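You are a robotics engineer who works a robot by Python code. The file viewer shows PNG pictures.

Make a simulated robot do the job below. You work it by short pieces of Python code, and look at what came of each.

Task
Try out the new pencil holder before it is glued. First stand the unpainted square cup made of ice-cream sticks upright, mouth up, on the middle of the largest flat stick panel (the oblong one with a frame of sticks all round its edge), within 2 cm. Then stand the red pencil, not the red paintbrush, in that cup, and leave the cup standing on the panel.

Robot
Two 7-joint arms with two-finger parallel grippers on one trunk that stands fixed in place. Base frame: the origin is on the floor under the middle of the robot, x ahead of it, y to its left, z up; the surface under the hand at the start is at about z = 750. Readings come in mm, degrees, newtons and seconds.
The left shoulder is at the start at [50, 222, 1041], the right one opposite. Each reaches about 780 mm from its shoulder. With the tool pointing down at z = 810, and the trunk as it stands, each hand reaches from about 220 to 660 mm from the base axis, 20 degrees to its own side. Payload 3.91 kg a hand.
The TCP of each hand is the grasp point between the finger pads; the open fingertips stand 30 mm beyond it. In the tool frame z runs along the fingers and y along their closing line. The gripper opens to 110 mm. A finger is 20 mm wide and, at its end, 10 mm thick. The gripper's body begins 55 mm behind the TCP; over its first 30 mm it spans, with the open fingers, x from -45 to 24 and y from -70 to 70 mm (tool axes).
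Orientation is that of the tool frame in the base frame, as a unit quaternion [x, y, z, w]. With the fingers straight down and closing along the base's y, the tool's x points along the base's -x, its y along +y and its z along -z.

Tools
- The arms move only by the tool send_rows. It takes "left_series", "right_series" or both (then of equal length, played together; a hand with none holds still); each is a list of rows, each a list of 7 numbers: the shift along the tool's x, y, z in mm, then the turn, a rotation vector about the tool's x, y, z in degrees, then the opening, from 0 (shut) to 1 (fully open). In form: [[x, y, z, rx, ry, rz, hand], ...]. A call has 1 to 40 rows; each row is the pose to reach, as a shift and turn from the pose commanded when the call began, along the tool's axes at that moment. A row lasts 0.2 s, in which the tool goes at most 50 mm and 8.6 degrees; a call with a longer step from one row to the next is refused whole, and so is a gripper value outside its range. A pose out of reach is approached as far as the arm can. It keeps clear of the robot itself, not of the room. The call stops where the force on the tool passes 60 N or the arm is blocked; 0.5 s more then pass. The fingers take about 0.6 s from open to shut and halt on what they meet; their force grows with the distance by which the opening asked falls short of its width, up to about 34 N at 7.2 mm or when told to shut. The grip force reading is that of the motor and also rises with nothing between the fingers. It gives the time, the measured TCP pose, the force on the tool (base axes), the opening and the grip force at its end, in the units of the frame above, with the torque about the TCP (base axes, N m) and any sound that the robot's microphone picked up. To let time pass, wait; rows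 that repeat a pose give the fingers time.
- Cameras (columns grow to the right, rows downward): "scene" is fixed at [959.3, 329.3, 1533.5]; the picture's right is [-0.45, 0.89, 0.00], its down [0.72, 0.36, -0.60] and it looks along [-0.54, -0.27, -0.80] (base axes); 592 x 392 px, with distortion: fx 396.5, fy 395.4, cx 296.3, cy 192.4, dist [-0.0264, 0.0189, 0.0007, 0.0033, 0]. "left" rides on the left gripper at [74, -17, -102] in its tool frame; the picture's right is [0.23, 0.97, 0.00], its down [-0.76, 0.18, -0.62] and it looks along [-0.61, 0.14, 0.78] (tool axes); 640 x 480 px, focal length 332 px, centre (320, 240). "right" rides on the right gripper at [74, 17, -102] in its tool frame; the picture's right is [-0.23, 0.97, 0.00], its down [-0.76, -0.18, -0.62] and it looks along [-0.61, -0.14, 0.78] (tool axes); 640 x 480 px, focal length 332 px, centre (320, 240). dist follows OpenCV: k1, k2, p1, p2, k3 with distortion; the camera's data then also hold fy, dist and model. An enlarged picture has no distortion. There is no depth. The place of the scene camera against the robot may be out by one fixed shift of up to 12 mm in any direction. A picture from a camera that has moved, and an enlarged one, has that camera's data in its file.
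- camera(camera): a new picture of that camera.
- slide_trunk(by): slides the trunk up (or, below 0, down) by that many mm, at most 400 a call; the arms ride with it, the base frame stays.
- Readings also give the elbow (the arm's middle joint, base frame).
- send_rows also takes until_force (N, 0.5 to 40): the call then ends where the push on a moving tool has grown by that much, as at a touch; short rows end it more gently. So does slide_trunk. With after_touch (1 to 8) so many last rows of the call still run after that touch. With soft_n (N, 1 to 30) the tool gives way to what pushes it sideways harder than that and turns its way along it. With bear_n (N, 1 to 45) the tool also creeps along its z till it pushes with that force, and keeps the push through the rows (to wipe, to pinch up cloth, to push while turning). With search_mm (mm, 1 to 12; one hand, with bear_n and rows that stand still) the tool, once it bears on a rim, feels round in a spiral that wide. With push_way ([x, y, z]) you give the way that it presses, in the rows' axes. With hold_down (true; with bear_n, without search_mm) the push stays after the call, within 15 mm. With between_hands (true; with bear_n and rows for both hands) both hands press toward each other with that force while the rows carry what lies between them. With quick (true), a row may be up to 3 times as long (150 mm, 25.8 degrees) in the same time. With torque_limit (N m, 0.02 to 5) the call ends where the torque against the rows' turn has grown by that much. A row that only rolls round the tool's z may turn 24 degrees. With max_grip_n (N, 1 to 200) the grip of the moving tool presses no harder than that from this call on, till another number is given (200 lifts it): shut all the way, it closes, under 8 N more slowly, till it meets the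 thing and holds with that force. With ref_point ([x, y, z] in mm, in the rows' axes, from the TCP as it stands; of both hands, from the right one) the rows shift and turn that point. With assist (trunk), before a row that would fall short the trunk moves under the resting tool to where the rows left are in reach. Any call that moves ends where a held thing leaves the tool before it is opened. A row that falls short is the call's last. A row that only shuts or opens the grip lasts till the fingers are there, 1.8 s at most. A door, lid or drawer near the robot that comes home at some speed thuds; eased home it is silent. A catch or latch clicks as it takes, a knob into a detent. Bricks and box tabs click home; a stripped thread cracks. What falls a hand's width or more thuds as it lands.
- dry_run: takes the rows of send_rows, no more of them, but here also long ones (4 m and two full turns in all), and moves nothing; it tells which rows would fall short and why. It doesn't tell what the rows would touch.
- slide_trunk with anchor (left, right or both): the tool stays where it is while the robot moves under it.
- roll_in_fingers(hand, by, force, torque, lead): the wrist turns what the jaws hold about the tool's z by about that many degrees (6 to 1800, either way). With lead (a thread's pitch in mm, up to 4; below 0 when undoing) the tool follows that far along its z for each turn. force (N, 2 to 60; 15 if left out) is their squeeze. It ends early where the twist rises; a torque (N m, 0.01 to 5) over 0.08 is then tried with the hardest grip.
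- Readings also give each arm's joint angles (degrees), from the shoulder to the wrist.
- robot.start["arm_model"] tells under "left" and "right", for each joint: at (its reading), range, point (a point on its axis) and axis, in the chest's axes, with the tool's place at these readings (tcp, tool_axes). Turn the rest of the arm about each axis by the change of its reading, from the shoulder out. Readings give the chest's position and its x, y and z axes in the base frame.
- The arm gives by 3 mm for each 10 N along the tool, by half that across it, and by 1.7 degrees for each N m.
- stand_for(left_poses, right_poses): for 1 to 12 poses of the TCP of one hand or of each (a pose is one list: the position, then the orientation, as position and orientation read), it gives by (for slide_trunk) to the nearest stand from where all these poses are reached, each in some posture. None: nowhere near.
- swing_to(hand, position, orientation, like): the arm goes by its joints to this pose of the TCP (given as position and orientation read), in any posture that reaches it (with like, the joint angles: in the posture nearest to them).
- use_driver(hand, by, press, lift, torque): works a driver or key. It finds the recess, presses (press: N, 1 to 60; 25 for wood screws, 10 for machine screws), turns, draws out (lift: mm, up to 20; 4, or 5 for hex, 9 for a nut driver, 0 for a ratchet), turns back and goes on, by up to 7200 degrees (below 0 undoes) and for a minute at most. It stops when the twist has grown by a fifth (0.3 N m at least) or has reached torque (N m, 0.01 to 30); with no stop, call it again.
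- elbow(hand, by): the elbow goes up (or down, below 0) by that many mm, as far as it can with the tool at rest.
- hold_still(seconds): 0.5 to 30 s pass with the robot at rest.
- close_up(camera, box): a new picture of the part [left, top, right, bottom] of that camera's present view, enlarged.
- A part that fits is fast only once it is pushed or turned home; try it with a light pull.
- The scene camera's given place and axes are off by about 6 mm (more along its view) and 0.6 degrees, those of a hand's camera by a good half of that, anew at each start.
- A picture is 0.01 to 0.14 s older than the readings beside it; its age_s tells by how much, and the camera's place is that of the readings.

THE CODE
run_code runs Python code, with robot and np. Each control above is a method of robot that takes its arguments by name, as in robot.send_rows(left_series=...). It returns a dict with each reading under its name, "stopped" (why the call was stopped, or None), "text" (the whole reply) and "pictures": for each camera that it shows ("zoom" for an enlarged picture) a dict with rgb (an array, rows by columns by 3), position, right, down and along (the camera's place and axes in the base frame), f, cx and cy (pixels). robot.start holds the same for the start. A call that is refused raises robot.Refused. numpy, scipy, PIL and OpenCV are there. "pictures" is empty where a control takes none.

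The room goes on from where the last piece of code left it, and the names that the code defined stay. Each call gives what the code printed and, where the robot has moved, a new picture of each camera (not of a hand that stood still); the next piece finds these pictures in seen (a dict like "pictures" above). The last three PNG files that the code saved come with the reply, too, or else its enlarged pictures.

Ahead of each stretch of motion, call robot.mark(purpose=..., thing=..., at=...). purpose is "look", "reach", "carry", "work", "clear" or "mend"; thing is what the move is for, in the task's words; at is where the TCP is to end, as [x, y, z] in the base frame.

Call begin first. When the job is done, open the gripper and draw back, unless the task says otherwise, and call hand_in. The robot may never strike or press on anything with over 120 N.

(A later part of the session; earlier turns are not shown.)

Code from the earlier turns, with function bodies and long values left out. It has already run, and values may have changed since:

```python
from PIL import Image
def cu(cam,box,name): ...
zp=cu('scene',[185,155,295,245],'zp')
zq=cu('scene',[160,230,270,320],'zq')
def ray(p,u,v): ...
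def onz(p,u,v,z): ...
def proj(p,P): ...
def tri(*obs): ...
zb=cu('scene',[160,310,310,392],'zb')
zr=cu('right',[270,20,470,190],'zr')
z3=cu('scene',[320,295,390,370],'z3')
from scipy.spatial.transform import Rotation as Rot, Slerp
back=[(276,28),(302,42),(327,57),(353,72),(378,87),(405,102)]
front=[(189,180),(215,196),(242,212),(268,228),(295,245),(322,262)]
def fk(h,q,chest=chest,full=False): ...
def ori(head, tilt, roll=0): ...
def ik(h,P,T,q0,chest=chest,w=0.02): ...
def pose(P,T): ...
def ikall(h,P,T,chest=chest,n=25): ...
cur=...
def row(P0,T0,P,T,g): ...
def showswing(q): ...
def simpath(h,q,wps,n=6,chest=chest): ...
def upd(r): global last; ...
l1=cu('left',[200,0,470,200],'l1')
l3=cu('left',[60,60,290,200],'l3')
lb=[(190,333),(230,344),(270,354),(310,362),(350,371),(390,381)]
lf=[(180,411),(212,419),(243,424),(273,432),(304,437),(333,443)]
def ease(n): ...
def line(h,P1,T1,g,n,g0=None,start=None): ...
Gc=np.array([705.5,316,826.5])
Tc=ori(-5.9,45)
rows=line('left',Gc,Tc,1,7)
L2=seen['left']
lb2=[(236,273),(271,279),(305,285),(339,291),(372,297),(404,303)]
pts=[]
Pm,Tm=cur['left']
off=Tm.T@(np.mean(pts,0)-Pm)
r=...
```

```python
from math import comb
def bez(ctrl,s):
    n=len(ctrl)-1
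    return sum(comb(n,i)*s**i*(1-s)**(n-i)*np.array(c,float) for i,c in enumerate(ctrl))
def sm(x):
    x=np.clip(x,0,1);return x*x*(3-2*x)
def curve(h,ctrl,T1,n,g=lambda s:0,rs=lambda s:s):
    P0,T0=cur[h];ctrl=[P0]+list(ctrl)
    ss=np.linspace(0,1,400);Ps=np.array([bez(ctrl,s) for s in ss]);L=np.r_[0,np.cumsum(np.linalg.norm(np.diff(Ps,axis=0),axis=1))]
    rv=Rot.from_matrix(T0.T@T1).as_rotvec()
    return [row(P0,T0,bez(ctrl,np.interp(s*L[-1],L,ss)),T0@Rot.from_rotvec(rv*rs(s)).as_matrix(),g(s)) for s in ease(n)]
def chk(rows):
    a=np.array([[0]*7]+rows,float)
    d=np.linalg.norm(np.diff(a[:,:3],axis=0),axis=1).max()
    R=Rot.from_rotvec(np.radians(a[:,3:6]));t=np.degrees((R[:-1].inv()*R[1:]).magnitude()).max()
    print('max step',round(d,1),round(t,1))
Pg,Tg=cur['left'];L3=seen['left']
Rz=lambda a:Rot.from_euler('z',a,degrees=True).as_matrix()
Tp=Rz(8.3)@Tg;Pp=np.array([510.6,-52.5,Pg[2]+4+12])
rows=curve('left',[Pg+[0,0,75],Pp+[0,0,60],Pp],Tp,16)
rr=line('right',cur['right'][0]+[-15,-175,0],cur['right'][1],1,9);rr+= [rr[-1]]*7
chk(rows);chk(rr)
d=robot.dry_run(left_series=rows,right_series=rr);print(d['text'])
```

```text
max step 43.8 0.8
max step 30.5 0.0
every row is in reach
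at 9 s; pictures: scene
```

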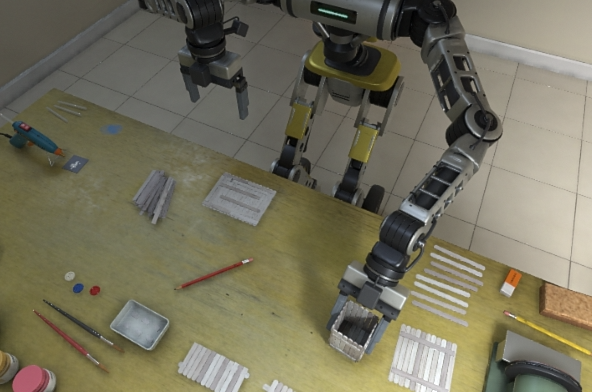

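```python
robot.mark(purpose='carry',thing='square cup made of ice-cream sticks',at=[510.6,-52.5,float(Pg[2]+4)])
r=robot.send_rows(left_series=rows,right_series=rr);upd(r)
c1=cu('scene',[185,135,305,245],'c1')
c2=cu('right',[440,0,640,150],'c2')
```

```text
clock: 11.1
left_position: [611.0, 139.8, 883.0]
left_orientation: [0.013, 0.923, -0.005, 0.384]
left_wrist_force: [-0.2, -0.5, -0.5]
left_wrist_torque: [-0.02, -0.02, 0.0]
left_width: 53.1
left_gripper_force: 0.0
left_joint angles: [76.1, 33.8, -75.1, 92.5, 40.9, -71.7, 58.7]
left_elbow: [302.9, 370.6, 982.7]
right_position: [446.9, -271.9, 1009.2]
right_orientation: [0.001, 1.0, 0.0, 0.0]
right_wrist_force: [-0.2, 0.1, -0.1]
right_wrist_torque: [-0.02, 0.0, 0.01]
right_width: 110.1
right_gripper_force: 0.1
right_joint angles: [109.0, 52.5, -86.2, 93.7, -76.7, 107.9, -136.2]
right_elbow: [233.7, -447.3, 1105.4]
left joints allow a turn about the tool's z of: [260.0, -170.0]
right joints allow a turn about the tool's z of: [310.0, -30.0]
trunk travel left (down, up): [-283.0, 200.0]
chest position: [1.4, 0.9, 1041.0]
chest axes: [[1.0, -0.0001, 0.0], [0.0001, 1.0, -0.0001], [0.0, 0.0001, 1.0]]
stopped in row 8 (left hand): the held thing left the tool; the commanded pose is now the measured one
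c1 (393, 592, 3) {'position': array([ 959.3,  329.3, 1533.5]), 'right': array([-0.4,  0.9,  0. ]), 'down': array([ 0.7,  0.4, -0.6]), 'along': array([-0.5, -0.3, -0.8]), 'f': 1405.5, 'cx': 478.8, 'cy': 204.9, 'age_s': 0.109}
c2 (480, 640, 3) {'position': array([ 373.1, -254.3, 1110.4]), 'right': array([ 0.2,  1. , -0. ]), 'down': array([ 0.8, -0.2,  0.6]), 'along': array([ 0.6, -0.1, -0.8]), 'f': 1063.4, 'cx': -384.0, 'cy': 768.0, 'age_s': 0.046}
at 12 s; pictures: scene, right, left, c1.png, c2.png
```

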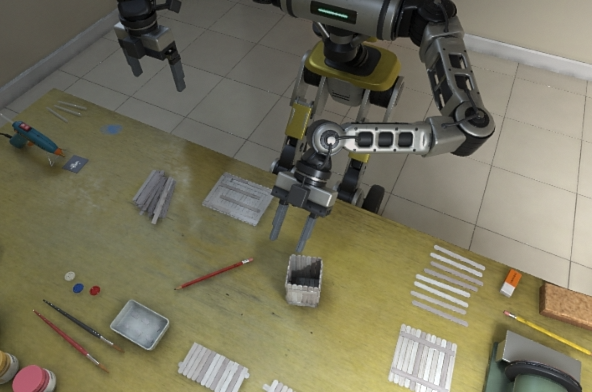

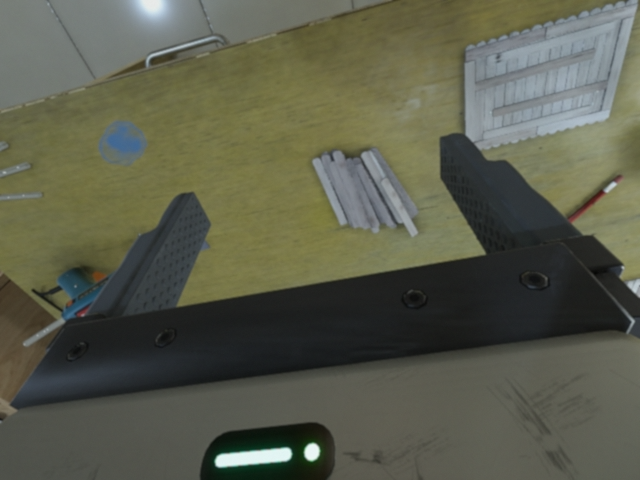

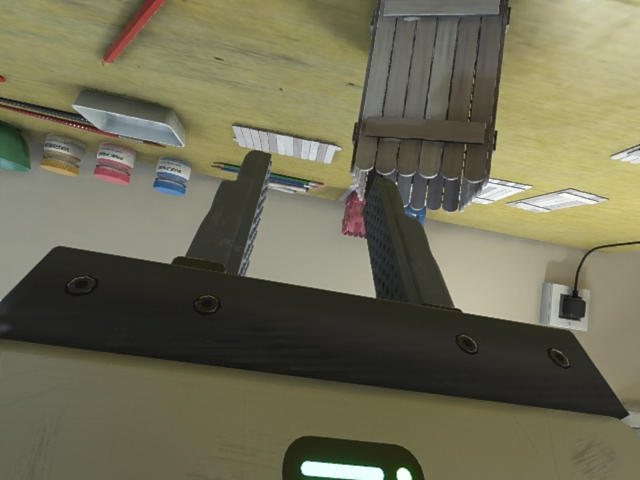

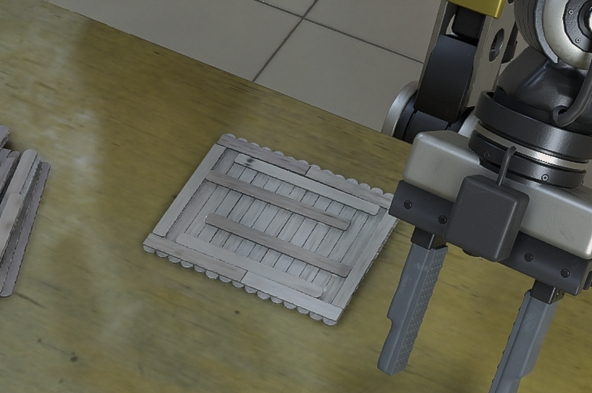

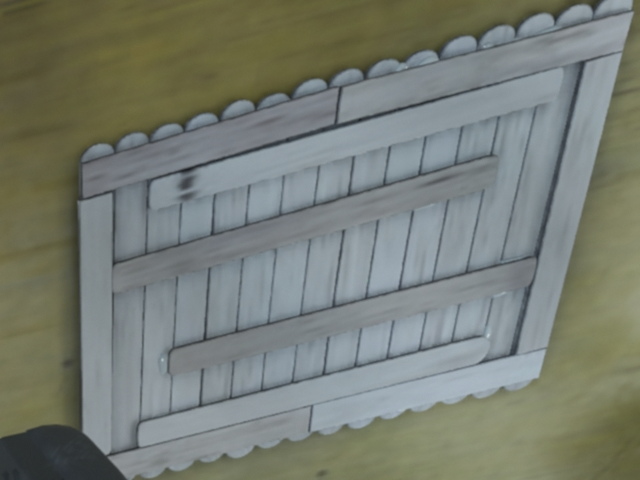

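```python
print(np.array(rows))
L4=seen['left'];R4=seen['right']
m1=cu('scene',[265,243,345,318],'m1')
m2=cu('left',[300,0,580,220],'m2')
m3=cu('left',[40,0,240,150],'m3')
```

```text
[[  -2.9   -0.4   -3.1   -0.1   -0.    -0.1    0. ]
 [  -9.2   -6.   -12.5   -0.2   -0.    -0.2    0. ]
 [ -13.5  -21.4  -25.5   -0.5   -0.    -0.5    0. ]
 [ -14.   -45.4  -39.8   -0.9   -0.    -0.9    0. ]
 [ -11.   -75.9  -54.4   -1.3   -0.    -1.3    0. ]
 [  -5.1 -111.4  -68.9   -1.8   -0.    -1.8    0. ]
 [   3.2 -150.1  -83.    -2.4   -0.    -2.3    0. ]
 [  13.5 -190.6  -96.2   -3.    -0.    -2.9    0. ]
 [  25.2 -231.1 -107.9   -3.5   -0.    -3.5    0. ]
 [  37.9 -269.9 -117.8   -4.1   -0.    -4.     0. ]
 [  51.  -305.6 -125.5   -4.6   -0.    -4.5    0. ]
 [  64.  -336.6 -130.4   -5.1   -0.    -5.     0. ]
 [  76.7 -361.4 -132.2   -5.4   -0.    -5.3    0. ]
 [  88.3 -378.3 -130.6   -5.7   -0.    -5.6    0. ]
 [  97.4 -385.6 -125.8   -5.9   -0.    -5.8    0. ]
 [ 100.6 -386.3 -123.    -5.9   -0.    -5.8    0. ]]
m1 (393, 592, 3) {'position': array([ 959.3,  329.3, 1533.5]), 'right': array([-0.4,  0.9,  0. ]), 'down': array([ 0.7,  0.4, -0.6]), 'along': array([-0.5, -0.3, -0.8]), 'f': 2060.7, 'cx': 251.5, 'cy': -263.7, 'age_s': 0.106}
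m2 (480, 640, 3) {'position': array([485.5, 126. , 902.3]), 'right': array([-0.1,  1. , -0.2]), 'down': array([0.1, 0.2, 1. ]), 'along': array([ 1. ,  0.1, -0.1]), 'f': 725.0, 'cx': 58.2, 'cy': 523.6, 'age_s': 0.037}
m3 (480, 640, 3) {'position': array([485.5, 126. , 902.3]), 'right': array([-0.1,  1. , -0.2]), 'down': array([0.1, 0.2, 1. ]), 'along': array([ 1. ,  0.1, -0.1]), 'f': 1063.4, 'cx': 896.0, 'cy': 768.0, 'age_s': 0.037}
at 14 s; pictures: m1.png, m2.png, m3.png
```

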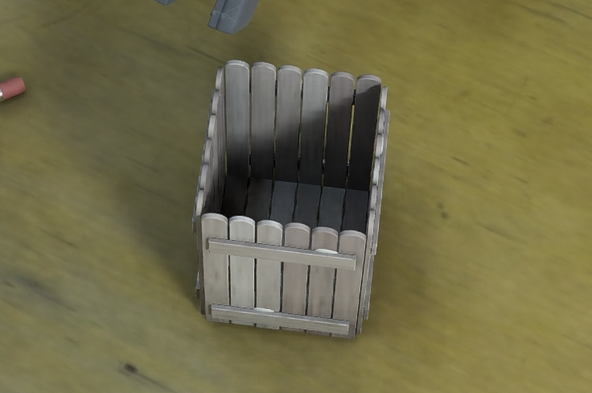

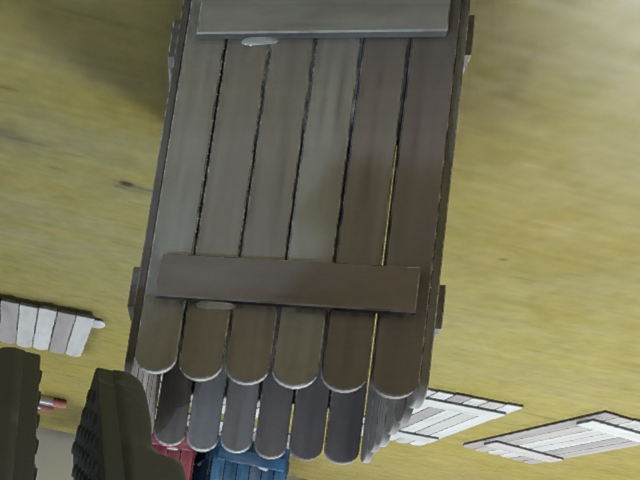

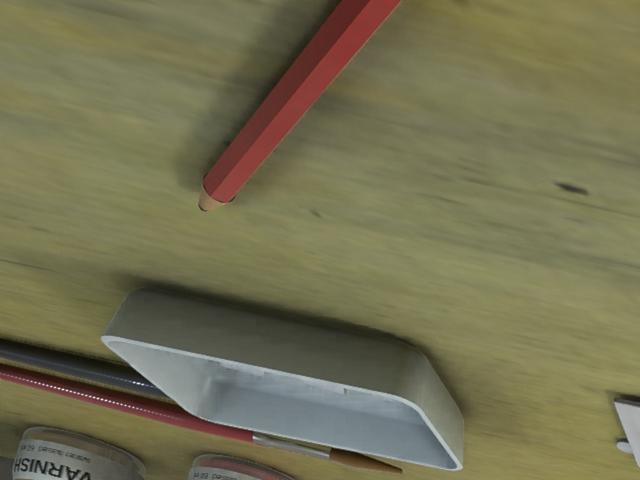

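```python
sb=[(238,61),(264,63),(290,66),(316,69),(343,73),(369,76)]
sf=[(214,214),(241,217),(269,221),(297,224),(325,228),(353,232)]
mb=[(155,373),(201,381),(247,385),(294,389),(344,393),(396,399)]
mf=[(169,448),(202,451),(235,455),(270,458),(306,460),(342,463)]
B=[tri((m1,*a),(m2,*b)) for a,b in zip(sb,mb)];F=[tri((m1,*a),(m2,*b)) for a,b in zip(sf,mf)]
for x in B+F:print(x)
B=np.array([b[0] for b in B]);F=np.array([b[0] for b in F])
C=(B.mean(0)+F.mean(0))/2;d=F.mean(0)-B.mean(0);e=B[-1]-B[0]+F[-1]-F[0]
print(C,np.degrees(np.arctan2(d[1],d[0])),np.degrees(np.arctan2(-e[0],e[1])))
r=robot.camera(camera='left');print(r['text'])
Image.fromarray(r['pictures']['left']['rgb']).save('now.png')
print('pencil cone',tri((zq,151,245),(m3,216,198)))
```

```text
(array([636.4, 160.7, 847.3]), [1.4, 1.4])
(array([633.3, 170.1, 848.2]), [1.2, 1.2])
(array([630.1, 179.3, 848.2]), [1.2, 1.2])
(array([627. , 188.5, 848.1]), [1.2, 1.2])
(array([624. , 198.2, 848. ]), [1.2, 1.2])
(array([620.9, 207.6, 848.2]), [0.9, 0.9])
(array([694.7, 180.9, 848.4]), [1.1, 1.1])
(array([691.4, 190.1, 848.2]), [1.0, 1.0])
(array([688.5, 199.5, 848.3]), [1.1, 1.1])
(array([685. , 208.9, 848.1]), [1.1, 1.1])
(array([681.8, 218.4, 847.6]), [1.0, 1.0])
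(array([678.6, 227.8, 847.3]), [1.0, 1.0])
[657.6 194.2 848. ] 19.171104327380142 18.608387191387692
taken
pencil cone (array([763.9, -38.4, 754. ]), [0.8, 0.8])
at 14 s; pictures: now.png
```

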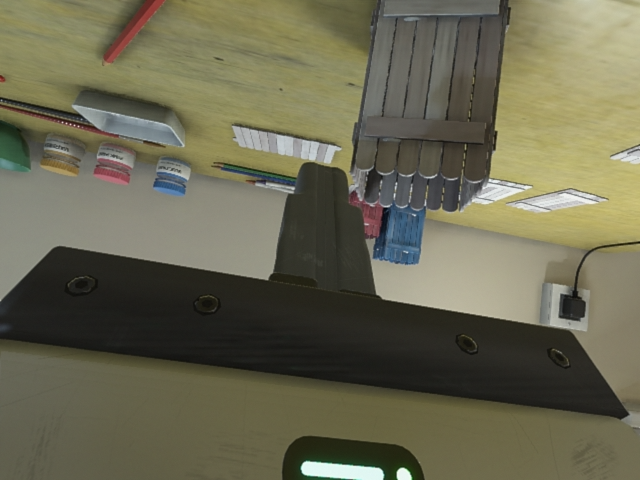

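```python
G2=np.array([659,194,823.]);T2=ori(18.9,45)
Pre2=G2-98*T2[:,2]
Pn,Tn=cur['left']
a=curve('left',[Pn+[-18,0,18],Pre2-22*T2[:,2],Pre2],T2,6,g=lambda s:float(sm(s*1.3)))
b=line('left',G2,T2,1,6,start=(Pre2,T2))
rows=a+b;chk(rows)
# finger clearance to cup box
def clear(rows,h,C,yaw,half=35,top=849):
    P0,T0=cur[h];out=[]
    for rw in rows:
        P=P0+T0@np.array(rw[:3]);T=T0@Rot.from_rotvec(np.radians(rw[3:6])).as_matrix();m=1e9
        for w in {rw[6]*55}:
          for sy in (-1,1):
            for x in (-10,10):
              for y in (w,w+10):
                for z in np.linspace(-55,30,9):
                    q=Rz(-yaw)@(P+T@np.array([x,sy*y,z])-np.array([C[0],C[1],0]))
                    m=min(m,np.linalg.norm(np.maximum([abs(q[0])-half,abs(q[1])-half,q[2]-top],0)))
        out.append(round(m))
    return out
cl=clear(rows,'left',C,18.9);print(cl)
d=robot.dry_run(left_series=rows);print(d['text'])
if min(cl)>=7 and 'every row' in d['text']:
    robot.mark(purpose='mend',thing='square cup made of ice-cream sticks',at=[float(x) for x in G2])
    r=robot.send_rows(left_series=rows,max_grip_n=22);upd(r)
```

```text
max step 24.5 5.1
[15, 21, 29, 34, 33, 31, 26, 19, 19, 19, 19, 19]
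every row is in reach
clock: 17.1
left_position: [658.3, 193.0, 821.0]
left_orientation: [-0.151, 0.911, 0.064, 0.379]
left_wrist_force: [0.1, 0.1, 0.1]
left_wrist_torque: [0.02, -0.02, 0.0]
left_width: 110.1
left_gripper_force: 0.1
left_joint angles: [72.7, 26.9, -77.6, 73.3, 31.8, -71.3, 70.9]
left_elbow: [314.3, 338.8, 965.2]
right_position: [447.0, -271.8, 1009.2]
right_orientation: [0.001, 1.0, 0.0, 0.0]
right_wrist_force: [0.5, 0.6, -0.1]
right_wrist_torque: [0.0, 0.03, -0.02]
right_width: 110.1
right_gripper_force: 0.1
right_joint angles: [109.0, 52.5, -86.2, 93.8, -76.7, 107.8, -136.2]
right_elbow: [234.4, -445.0, 1107.2]
left joints allow a turn about the tool's z of: [270.0, -160.0]
trunk travel left (down, up): [-283.0, 200.0]
chest position: [1.4, 0.8, 1041.5]
chest axes: [[1.0, 0.0, 0.0], [0.0, 1.0, 0.0001], [0.0, -0.0001, 1.0]]
at 17 s; pictures: scene, left
```

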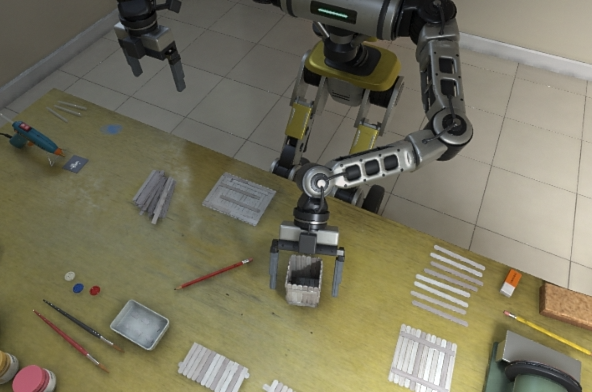

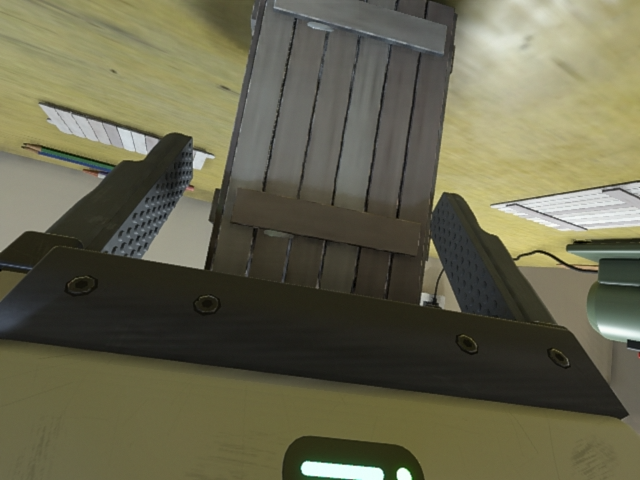

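```python
r=robot.send_rows(left_series=[[0,0,0,0,0,0,0]],max_grip_n=22);upd(r)
L5=None
g1=cu('scene',[255,228,355,318],'g1')
```

```text
clock: 18.9
left_position: [656.7, 195.0, 824.2]
left_orientation: [-0.15, 0.911, 0.063, 0.379]
left_wrist_force: [0.9, 0.2, -0.4]
left_mean force: [-0.19, 0.01, -0.04]
left_wrist_torque: [0.0, 0.01, -0.04]
left_width: 67.0
left_gripper_force: 16.7
left_joint angles: [72.6, 27.1, -77.5, 73.7, 31.8, -71.5, 71.0]
left_elbow: [314.3, 338.8, 965.2]
right_position: [447.0, -271.7, 1009.3]
right_orientation: [0.001, 1.0, 0.0, 0.0]
right_wrist_force: [0.4, -0.5, -0.2]
right_mean force: [-0.1, -0.02, 0.03]
right_wrist_torque: [0.01, 0.01, -0.03]
right_width: 110.1
right_gripper_force: 0.1
right_joint angles: [109.0, 52.4, -86.2, 93.8, -76.7, 107.8, -136.2]
right_elbow: [234.4, -445.0, 1107.2]
left joints allow a turn about the tool's z of: [270.0, -160.0]
trunk travel left (down, up): [-283.0, 200.0]
chest position: [1.4, 0.9, 1041.4]
chest axes: [[1.0, 0.0, 0.0], [0.0, 1.0, 0.0], [0.0, 0.0, 1.0]]
g1 (393, 592, 3) {'position': array([ 959.3,  329.3, 1533.5]), 'right': array([-0.4,  0.9,  0. ]), 'down': array([ 0.7,  0.4, -0.6]), 'along': array([-0.5, -0.3, -0.8]), 'f': 1717.6, 'cx': 258.9, 'cy': -154.8, 'age_s': 0.083}
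at 19 s; pictures: scene, left, g1.png
```

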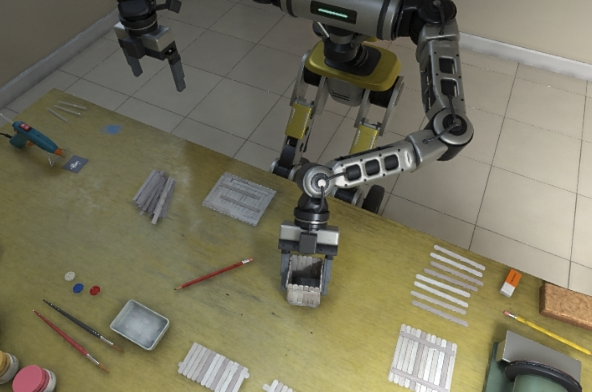

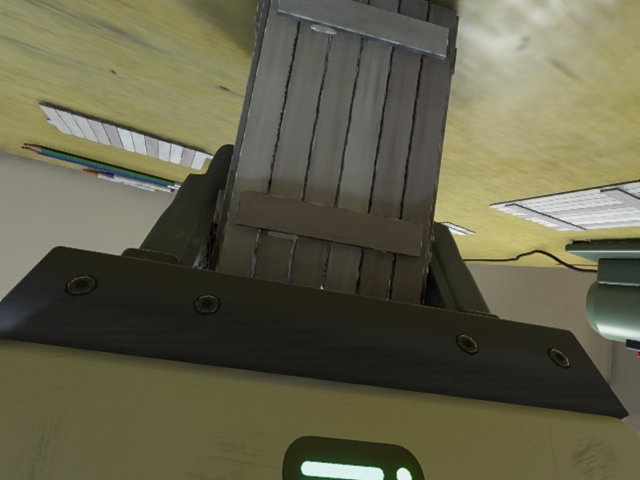

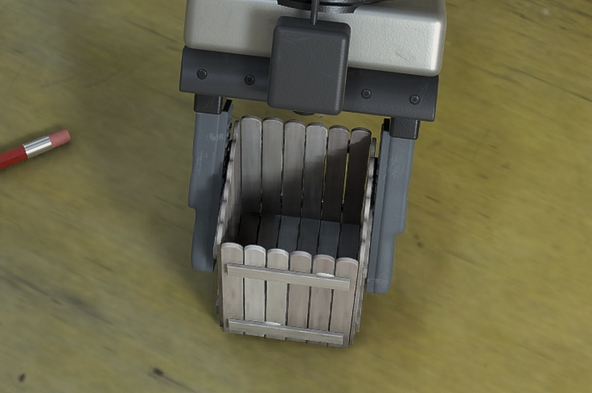

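```python
L5=seen['left']
A1=tri((zr,303,108),(c2,340,87),(zp,336,114));A2=tri((zr,358,388),(c2,311,433),(zp,250,257))
print(A1,A2);PC=(A1[0]+A2[0])/2;d=A2[0]-A1[0];print(PC,np.degrees(np.arctan2(d[1],d[0])))
Pg,Tg=cur['left']
Tp=Rz(2.4-18.7)@Tg;Pp=np.array([PC[0]-1,PC[1],Pg[2]+4+10])
rows=curve('left',[Pg+[0,0,45],Pp+[0,0,25],Pp],Tp,16);chk(rows)
d=robot.dry_run(left_series=rows);print(d['text'])
if 'every row' in d['text'] and np.linalg.norm(PC[:2]-[510.6,-52.5])<5:
    robot.mark(purpose='carry',thing='square cup made of ice-cream sticks',at=[float(Pp[0]),float(Pp[1]),float(Pg[2]+4)])
    r=robot.send_rows(left_series=rows);upd(r)
    c1=cu('scene',[180,130,300,240],'c1')
    c3=cu('right',[420,0,640,165],'c3')
```

```text
(array([456.9, -58.1, 749.4]), [2.4, 2.4, 2.7]) (array([563.5, -49.9, 749.4]), [2.2, 1.7, 2.6])
[510.2 -54.  749.4] 4.414355275779226
max step 29.6 1.6
every row is in reach
clock: 22.5
left_position: [512.2, -55.4, 839.5]
left_orientation: [-0.02, 0.923, 0.01, 0.385]
left_wrist_force: [0.1, -0.3, -1.1]
left_wrist_torque: [-0.03, -0.07, -0.04]
left_width: 67.0
left_gripper_force: 20.4
left_joint angles: [71.8, 3.9, -83.2, 91.1, 26.7, -92.3, 84.2]
left_elbow: [334.4, 223.8, 949.2]
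right_position: [446.9, -271.7, 1009.3]
right_orientation: [0.001, 1.0, 0.0, 0.0]
right_wrist_force: [-0.2, 0.2, 0.3]
right_wrist_torque: [-0.01, 0.01, 0.03]
right_width: 110.1
right_gripper_force: 0.0
right_joint angles: [108.9, 52.5, -86.2, 93.8, -76.7, 107.8, -136.2]
right_elbow: [234.4, -445.0, 1107.2]
left joints allow a turn about the tool's z of: [290.0, -130.0]
trunk travel left (down, up): [-283.0, 200.0]
chest position: [-0.0, -0.5, 1042.0]
chest axes: [[1.0, 0.0, 0.0], [0.0, 1.0, 0.0], [0.0, 0.0, 1.0]]
c1 (393, 592, 3) {'position': array([ 959.3,  329.3, 1533.5]), 'right': array([-0.4,  0.9,  0. ]), 'down': array([ 0.7,  0.4, -0.6]), 'along': array([-0.5, -0.3, -0.8]), 'f': 1403.4, 'cx': 496.4, 'cy': 222.7, 'age_s': 0.098}
c3 (480, 640, 3) {'position': array([ 373.1, -254.4, 1110.4]), 'right': array([ 0.2,  1. , -0. ]), 'down': array([ 0.8, -0.2,  0.6]), 'along': array([ 0.6, -0.1, -0.8]), 'f': 966.7, 'cx': -290.9, 'cy': 698.2, 'age_s': 0.035}
at 22 s; pictures: scene, left, c1.png, c3.png
```

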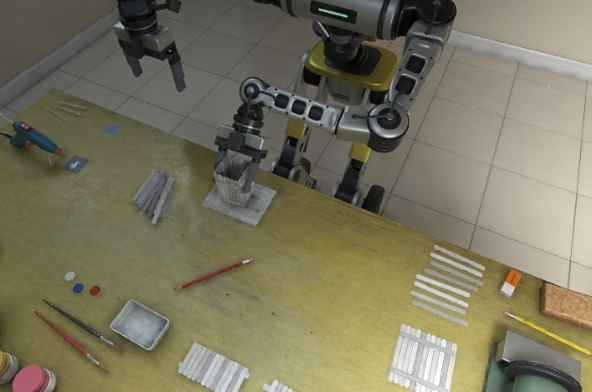

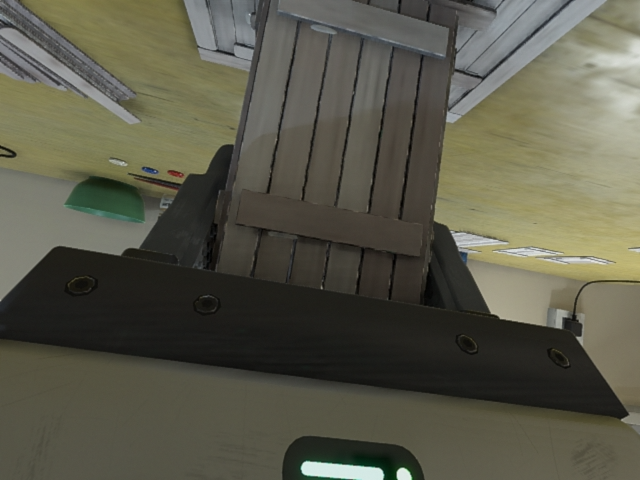

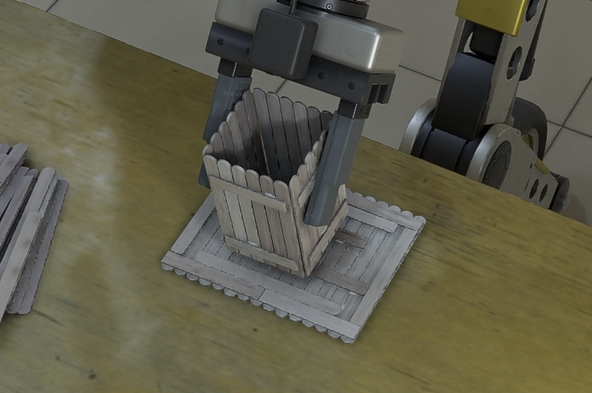

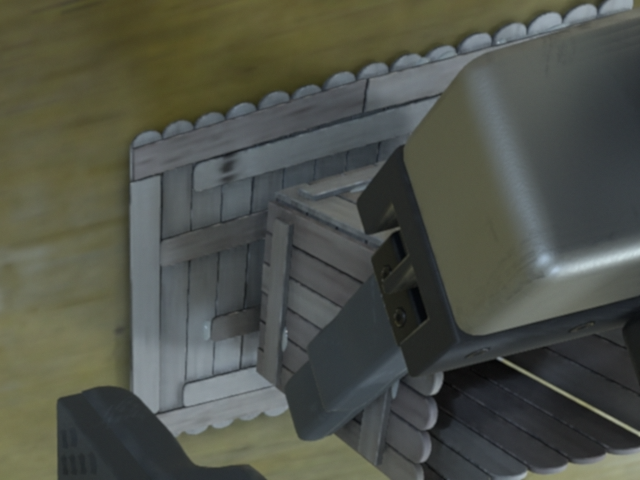

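```python
k=onz(c1,306,277,763.5);print('cup centre by scene',k-Rz(2.5)@[32.5,32.5,0],'panel by scene',(onz(zp,336,114,752)+onz(zp,250,257,752))/2)
Pn,Tn=cur['left']
rows=[row(Pn,Tn,Pn+[-2*min(1,i/2),2*min(1,i/2),-z],Tn,0) for i,z in enumerate([3,6,8,9.5,11,12.5,14,15.5,17],1)]
r=robot.send_rows(left_series=rows,until_force=2.5);upd(r)
c3=cu('right',[420,0,640,165],'c3')
```

```text
cup centre by scene [508.6 -56.4 763.5] panel by scene [509.5 -51.2 752. ]
clock: 24.5
left_position: [511.1, -53.6, 826.8]
left_orientation: [-0.019, 0.923, 0.009, 0.385]
left_wrist_force: [0.2, 0.6, -0.2]
left_wrist_torque: [-0.01, -0.06, 0.01]
left_width: 67.0
left_gripper_force: 19.9
left_joint angles: [70.5, 4.5, -84.0, 91.3, 25.4, -91.5, 84.8]
left_elbow: [331.3, 222.8, 944.4]
right_position: [447.0, -271.7, 1009.2]
right_orientation: [0.001, 1.0, 0.0, 0.0]
right_wrist_force: [0.2, -0.1, -0.8]
right_wrist_torque: [-0.01, 0.01, -0.03]
right_width: 110.1
right_gripper_force: 0.1
right_joint angles: [108.9, 52.5, -86.2, 93.8, -76.7, 107.8, -136.2]
right_elbow: [234.4, -445.0, 1107.2]
left joints allow a turn about the tool's z of: [290.0, -130.0]
trunk travel left (down, up): [-284.0, 199.0]
chest position: [-0.0, -0.5, 1042.0]
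chest axes: [[1.0, 0.0, 0.0], [0.0, 1.0, 0.0], [0.0, 0.0, 1.0]]
stopped in row 8 (left hand): the force on the tool changed by as much as was asked; the commanded pose now lies on the row's line, as far along as the tool got
c3 (480, 640, 3) {'position': array([ 373.1, -254.3, 1110.3]), 'right': array([ 0.2,  1. , -0. ]), 'down': array([ 0.8, -0.2,  0.6]), 'along': array([ 0.6, -0.1, -0.8]), 'f': 966.7, 'cx': -290.9, 'cy': 698.2, 'age_s': 0.034}
at 24 s; pictures: scene, left, c3.png
```

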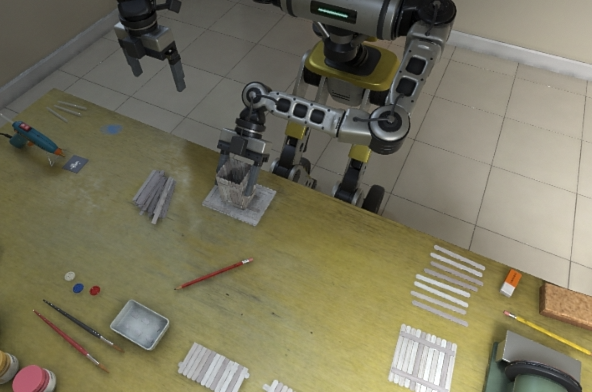

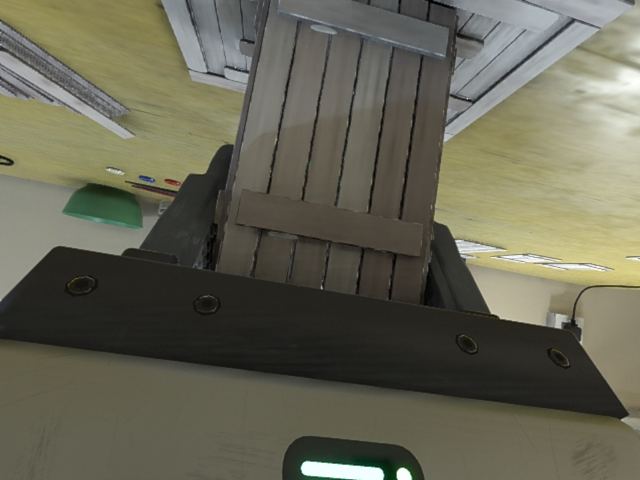

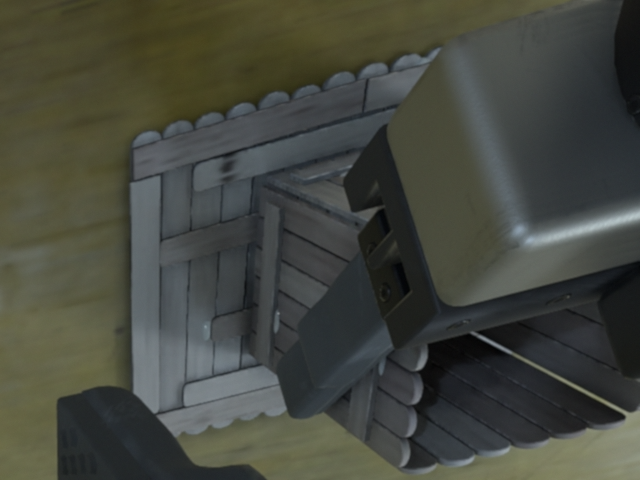

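```python
tip=onz(zq,119,259,752);era=onz(zq,462,126,752);u=(tip-era)/np.linalg.norm(tip-era);hd=np.degrees(np.arctan2(u[1],u[0]))
print(tip,era,hd,np.linalg.norm(tip-era))
Tq=ori(hd,40)
gp=era+40*u
Gq=gp-11.6*u;Gq[2]=748+29.4+1
Preq=Gq+[0,0,32]-8*u
Pn,Tn=cur['left']
Up=Pn+[-8,0,72]
rowsA=[[0,0,0,0,0,0,0.75],[0,0,0,0,0,0,0.9]]+line('left',Up,Tn,0.9,5)
chk(rowsA)
save=cur['left'];cur['left']=(Up,Tn)
rowsB=curve('left',[Up+[40,80,25],Preq+[-20,10,90],Preq],Tq,11,g=lambda s:float(0.9-0.55*sm(s)));chk(rowsB)
for rw in rowsB:
    P=Up+Tn@np.array(rw[:3]);T=Tn@Rot.from_rotvec(np.radians(rw[3:6])).as_matrix()
    pts=[[x,y,z] for x in (-45,35) for y in (-75,-35,0,75) for z in (-55,-90,-135)]+[[x,y,z] for x in (55,105) for y in (-45,10) for z in (-85,-135)]
    m=min(np.linalg.norm(np.maximum(np.r_[np.abs((P+T@np.array(p))[:2]-[511,-53.6])-36,(P+T@np.array(p))[2]-853],0)) for p in pts)
    print(P,round(m))
print(clear(rowsB,'left',[511,-53.6],2.4,top=853))
cur['left']=save
print(robot.dry_run(left_series=rowsA+[row(Pn,Tn,Up+Tn@np.array(rw[:3]),Tn@Rot.from_rotvec(np.radians(rw[3:6])).as_matrix(),rw[6]) for rw in rowsB]+[row(Pn,Tn,Gq,Tq,0.35)])['text'])
```

```text
[776.4 -48.  752. ] [640.9  63.9 752. ] -39.549764455110825 175.77425689061138
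max step 22.4 0.0
max step 34.5 6.0
[505.3 -49.4 900.1] 69
[512.4 -37.3 903.4] 70
[525.5 -19.2 906.9] 70
[545.4   1.9 908.1] 70
[571.2  22.4 903.7] 66
[599.1  38.6 891.6] 56
[624.   48.4 872.1] 46
[641.5  52.2 849.3] 42
[651.2  52.4 828.9] 47
[655.5  51.4 815.2] 51
[656.6  50.9 810.4] 52
[21, 22, 25, 26, 34, 49, 68, 82, 90, 94, 95]
every row is in reach
at 24 s; pictures: scene
```

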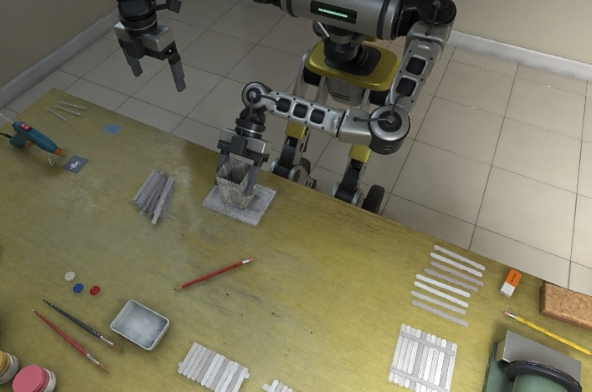

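```python
robot.mark(purpose='clear',thing='square cup made of ice-cream sticks',at=[float(x) for x in Up])
rowsA=[[0,0,0,0,0,0,0.9]]+line('left',Up,Tn,0.9,5)
r=robot.send_rows(left_series=rowsA);upd(r)
if r['stopped'] is None and r['left_width']>90:
    rowsB=curve('left',[Up+[40,80,25],Preq+[-20,10,90],Preq],Tq,11,g=lambda s:float(0.9-0.55*sm(s)))
    robot.mark(purpose='reach',thing='red pencil',at=[float(x) for x in Gq])
    r=robot.send_rows(left_series=rowsB);upd(r)
    c1=cu('scene',[185,140,295,235],'c1')
    p1=cu('left',[170,0,470,225],'p1')
    p2=cu('scene',[165,205,295,305],'p2')
```

```text
clock: 26.3
left_position: [502.4, -52.8, 900.2]
left_orientation: [-0.019, 0.923, 0.009, 0.385]
left_wrist_force: [0.8, 0.5, 1.2]
left_wrist_torque: [0.01, 0.01, 0.02]
left_width: 99.0
left_gripper_force: 0.1
left_joint angles: [76.0, 3.8, -77.2, 95.3, 30.8, -99.6, 81.3]
left_elbow: [339.6, 223.2, 975.3]
right_position: [447.0, -271.7, 1009.3]
right_orientation: [0.001, 1.0, 0.0, 0.0]
right_wrist_force: [0.4, -0.1, -0.7]
right_wrist_torque: [0.01, 0.02, -0.02]
right_width: 110.1
right_gripper_force: 0.0
right_joint angles: [108.9, 52.5, -86.2, 93.8, -76.7, 107.8, -136.2]
right_elbow: [234.4, -445.0, 1107.2]
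left joints allow a turn about the tool's z of: [280.0, -130.0]
trunk travel left (down, up): [-284.0, 199.0]
chest position: [-0.0, -0.5, 1042.0]
chest axes: [[1.0, 0.0, 0.0], [0.0, 1.0, 0.0], [0.0, 0.0, 1.0]]
clock: 29.0
left_position: [655.4, 48.7, 809.5]
left_orientation: [0.317, 0.884, -0.116, 0.322]
left_wrist_force: [-0.1, -0.4, -0.6]
left_wrist_torque: [0.0, -0.02, 0.04]
left_width: 38.7
left_gripper_force: 0.1
left_joint angles: [71.1, 17.6, -71.7, 59.8, 68.7, -51.2, -0.5]
left_elbow: [326.6, 293.6, 953.1]
right_position: [446.9, -271.8, 1009.3]
right_orientation: [0.001, 1.0, 0.0, 0.0]
right_wrist_force: [1.0, 0.2, -0.1]
right_wrist_torque: [0.03, 0.0, -0.01]
right_width: 110.1
right_gripper_force: 0.0
right_joint angles: [108.9, 52.5, -86.2, 93.8, -76.7, 107.8, -136.2]
right_elbow: [234.4, -445.0, 1107.2]
left joints allow a turn about the tool's z of: [170.0, -210.0]
trunk travel left (down, up): [-284.0, 199.0]
chest position: [-0.0, -0.6, 1042.1]
chest axes: [[1.0, 0.0, 0.0001], [0.0, 1.0, 0.0001], [-0.0001, -0.0001, 1.0]]
c1 (393, 592, 3) {'position': array([ 959.3,  329.3, 1533.5]), 'right': array([-0.4,  0.9,  0. ]), 'down': array([ 0.7,  0.4, -0.6]), 'along': array([-0.5, -0.3, -0.8]), 'f': 1627.3, 'cx': 528.3, 'cy': 216.6, 'age_s': 0.074}
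p1 (480, 640, 3) {'position': array([549.6, 114.4, 837.3]), 'right': array([ 0.5,  0.9, -0.1]), 'down': array([0.3, 0. , 1. ]), 'along': array([ 0.8, -0.5, -0.2]), 'f': 708.9, 'cx': 320.0, 'cy': 512.0, 'age_s': 0.051}
p2 (393, 592, 3) {'position': array([ 959.3,  329.3, 1533.5]), 'right': array([-0.4,  0.9,  0. ]), 'down': array([ 0.7,  0.4, -0.6]), 'along': array([-0.5, -0.3, -0.8]), 'f': 1542.2, 'cx': 555.9, 'cy': -49.3, 'age_s': 0.074}
at 29 s; pictures: scene, left, c1.png, p1.png, p2.png
```

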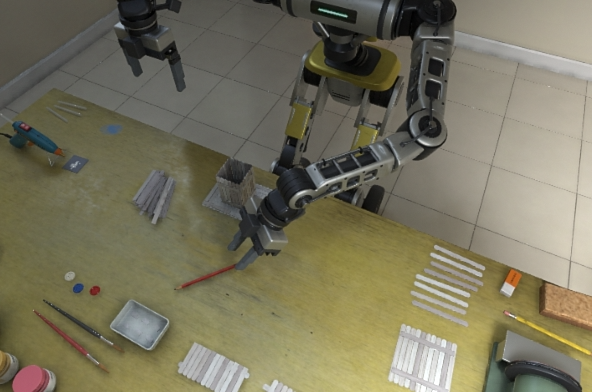

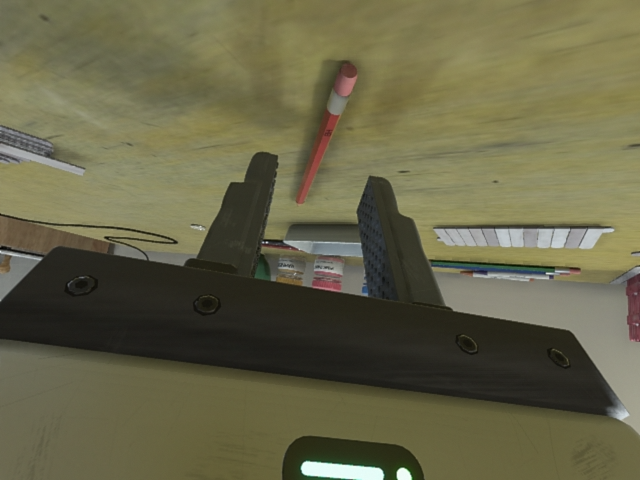

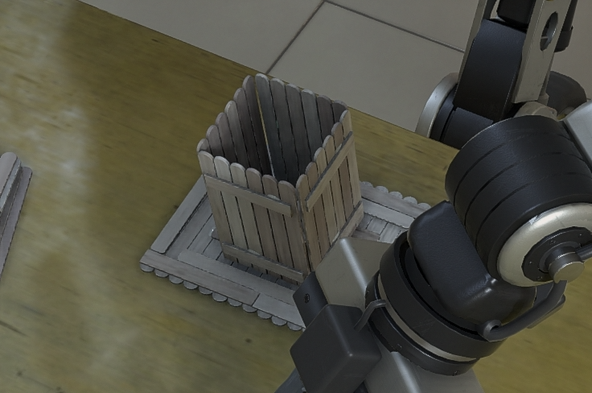

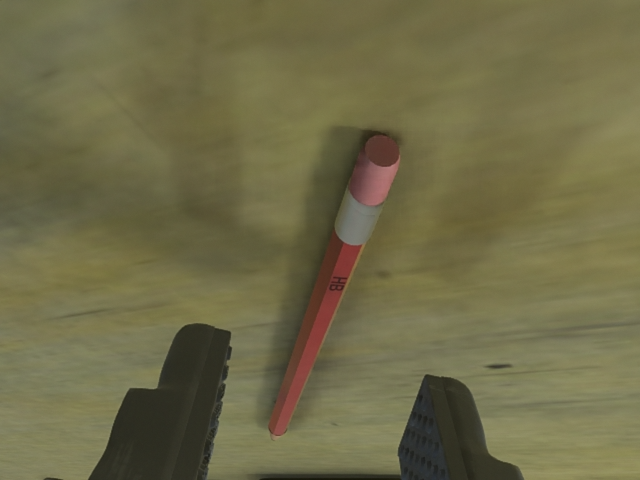

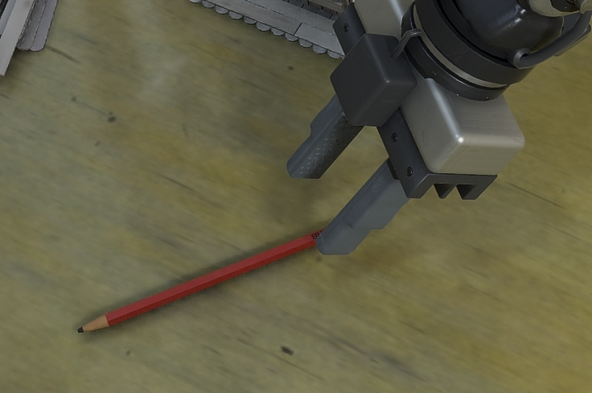

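```python
Pn,Tn=cur['left']
def intool(p,u_,v_,y,P,T):
    o,d=ray(p,u_,v_);o=T.T@(o-P);d=T.T@d;return o+d*(y-o[1])/d[1]
print([intool(p1,*q,19.35,Pn,Tn) for q in [(426,374),(398,452),(401,478),(447,478)]])
P1_=np.array([620.4,323.0,902.3]);T1_=Rot.from_quat([0.046,0.923,-0.018,0.381]).as_matrix()
print([intool(l3,*q,-55,P1_,T1_) for q in [(368,258),(369,375),(305,478),(325,312),(192,478)]])
E=tri((zq,461,126),(p1,382,151));K=tri((zq,151,245),(p1,277,428));print(E,K)
print('HB',tri((zq,385,152),(p1,337,284)),'spot',tri((zq,351,280),(p1,498,366)))
for z in (750,752): print([Tn.T@(onz(p1,*q,z)-Pn) for q in [(382,151),(277,428)]])
p3=cu('left',[330,160,430,280],'p3')
p4=cu('scene',[215,225,275,280],'p4')
```

```text
[array([16.2, 19.4, 26.8]), array([-2.8, 19.4, 26.5]), array([-3.3, 19.4, 17.7]), array([14.8, 19.4, -6.5])]
[array([ 16.8, -55. ,  21. ]), array([ -1.5, -55. ,  21.1]), array([ -1.6, -55. ,  -5.7]), array([ 16.9, -55. ,   3.7]), array([ 17. , -55. , -32.2])]
(array([640.5,  62.1, 751.2]), [1.1, 1.1]) (array([763.5, -39. , 751.8]), [0.4, 0.4])
HB (array([671.5,  37. , 754.7]), [0.6, 0.6]) spot (array([733.9,  55.5, 747.5]), [0.7, 0.7])
[array([51.7,  0.4, 34.2]), array([-73.1,   1.1, 139.1])]
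[array([52.3, -0. , 31.1]), array([-69.6,   0.7, 133.6])]
p3 (480, 640, 3) {'position': array([549.6, 114.4, 837.3]), 'right': array([ 0.5,  0.9, -0.1]), 'down': array([0.3, 0. , 1. ]), 'along': array([ 0.8, -0.5, -0.2]), 'f': 1329.2, 'cx': 80.0, 'cy': 320.0, 'age_s': 0.051}
p4 (393, 592, 3) {'position': array([ 959.3,  329.3, 1533.5]), 'right': array([-0.4,  0.9,  0. ]), 'down': array([ 0.7,  0.4, -0.6]), 'along': array([-0.5, -0.3, -0.8]), 'f': 2808.9, 'cx': 660.8, 'cy': -231.7, 'age_s': 0.074}
at 29 s; pictures: p3.png, p4.png
```

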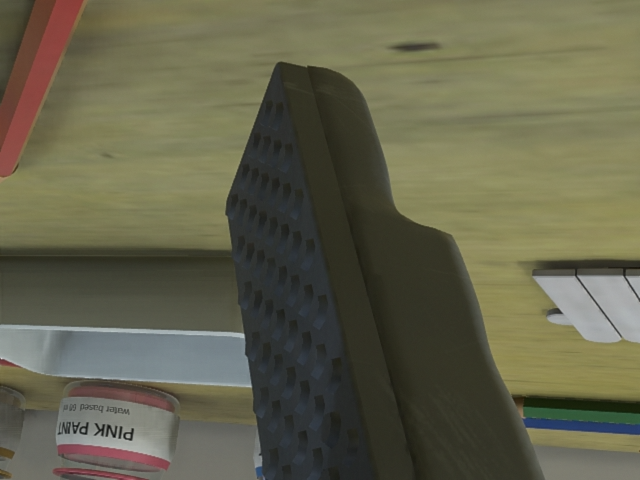

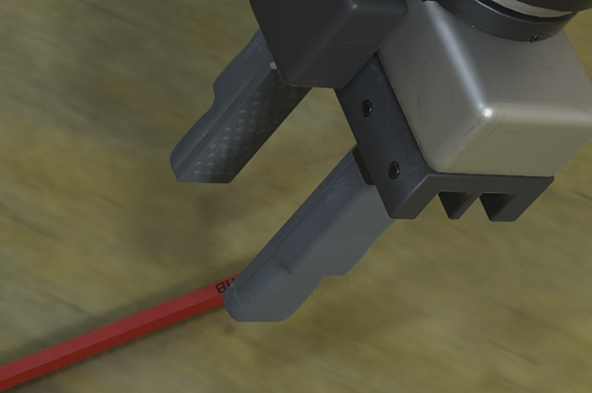

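```python
zs=[5,10,15,20,24,27,29,30.3,31.4,32.4,33.4,34.4,35.4,36.4]
rows=[row(Pn,Tn,Pn+(7*u+0.4*Tn[:,1])*min(1,z/24)+[0,0,-z],Tn,0.35-0.1*min(1,z/20)) for z in zs]
r=robot.send_rows(left_series=rows,until_force=2.5);upd(r)
p1=cu('left',[220,100,420,250],'p1')
```

```text
clock: 31.4
left_position: [661.6, 45.2, 778.6]
left_orientation: [0.317, 0.884, -0.117, 0.322]
left_wrist_force: [-0.5, 0.2, 0.0]
left_wrist_torque: [0.01, 0.0, -0.02]
left_width: 27.0
left_gripper_force: 0.1
left_joint angles: [68.9, 15.0, -71.5, 54.6, 68.6, -48.1, -3.7]
left_elbow: [325.6, 280.6, 940.7]
right_position: [446.9, -271.7, 1009.3]
right_orientation: [0.001, 1.0, 0.0, 0.0]
right_wrist_force: [-0.2, -0.2, -0.5]
right_wrist_torque: [-0.02, 0.01, 0.02]
right_width: 110.1
right_gripper_force: 0.0
right_joint angles: [108.9, 52.5, -86.2, 93.8, -76.7, 107.8, -136.2]
right_elbow: [234.4, -445.0, 1107.2]
left joints allow a turn about the tool's z of: [170.0, -210.0]
trunk travel left (down, up): [-284.0, 199.0]
chest position: [-0.0, -0.5, 1042.1]
chest axes: [[1.0, 0.0, 0.0001], [0.0, 1.0, 0.0], [-0.0001, 0.0, 1.0]]
stopped in row 9 (left hand): the force on the tool changed by as much as was asked; the commanded pose now lies on the row's line, as far along as the tool got
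p1 (480, 640, 3) {'position': array([555.6, 109.5, 810.4]), 'right': array([ 0.5,  0.9, -0.1]), 'down': array([0.3, 0. , 1. ]), 'along': array([ 0.8, -0.5, -0.2]), 'f': 1063.4, 'cx': 320.0, 'cy': 448.0, 'age_s': 0.041}
at 31 s; pictures: scene, left, p1.png
```

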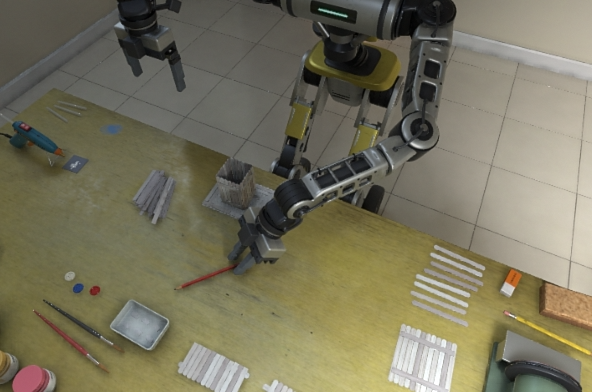

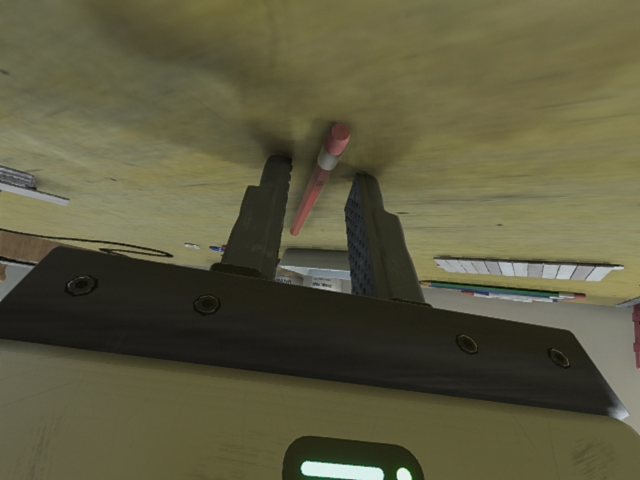

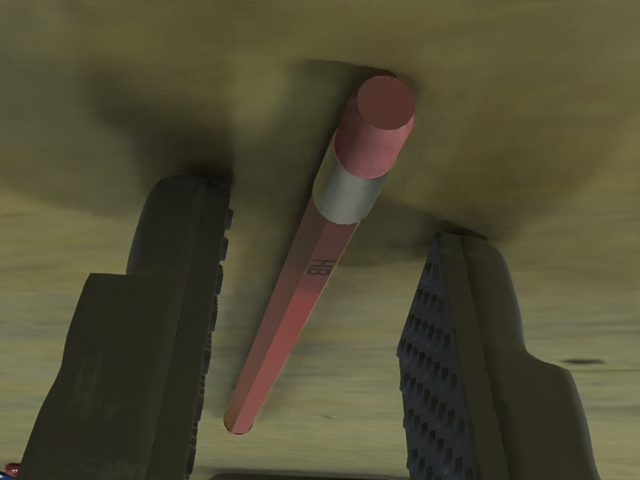

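```python
r=robot.send_rows(left_series=[[0,0,0,0,0,0,0]],max_grip_n=25);upd(r)
p5=cu('left',[220,100,420,250],'p5')
p6=cu('scene',[165,215,295,305],'p6')
c3=cu('right',[420,0,640,165],'c3')
```

```text
clock: 32.3
left_position: [661.6, 45.3, 778.6]
left_orientation: [0.317, 0.885, -0.116, 0.322]
left_wrist_force: [0.1, 0.1, -0.3]
left_mean force: [0.1, 0.26, 0.31]
left_wrist_torque: [-0.01, 0.0, 0.0]
left_width: 6.2
left_gripper_force: 28.4
left_joint angles: [68.9, 15.0, -71.5, 54.6, 68.6, -48.1, -3.7]
left_elbow: [325.6, 280.6, 940.7]
right_position: [447.0, -271.7, 1009.3]
right_orientation: [0.001, 1.0, 0.0, 0.0]
right_wrist_force: [-0.5, -0.1, -0.4]
right_mean force: [0.2, 0.13, -0.04]
right_wrist_torque: [0.01, 0.03, 0.01]
right_width: 110.1
right_gripper_force: 0.0
right_joint angles: [108.9, 52.5, -86.2, 93.8, -76.7, 107.8, -136.2]
right_elbow: [234.4, -445.0, 1107.2]
left joints allow a turn about the tool's z of: [170.0, -210.0]
trunk travel left (down, up): [-284.0, 199.0]
chest position: [-0.0, -0.5, 1042.1]
chest axes: [[1.0, 0.0, 0.0], [0.0, 1.0, 0.0], [0.0, 0.0, 1.0]]
p5 (480, 640, 3) {'position': array([555.5, 109.6, 810.4]), 'right': array([ 0.5,  0.9, -0.1]), 'down': array([0.3, 0. , 1. ]), 'along': array([ 0.8, -0.5, -0.2]), 'f': 1063.4, 'cx': 320.0, 'cy': 448.0, 'age_s': 0.026}
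p6 (393, 592, 3) {'position': array([ 959.3,  329.3, 1533.5]), 'right': array([-0.4,  0.9,  0. ]), 'down': array([ 0.7,  0.4, -0.6]), 'along': array([-0.5, -0.3, -0.8]), 'f': 1711.2, 'cx': 584.4, 'cy': -97.7, 'age_s': 0.115}
c3 (480, 640, 3) {'position': array([ 373.1, -254.3, 1110.4]), 'right': array([ 0.2,  1. , -0. ]), 'down': array([ 0.8, -0.2,  0.6]), 'along': array([ 0.6, -0.1, -0.8]), 'f': 966.7, 'cx': -290.9, 'cy': 698.2, 'age_s': 0.052}
at 32 s; pictures: scene, left, p5.png, p6.png, c3.png
```

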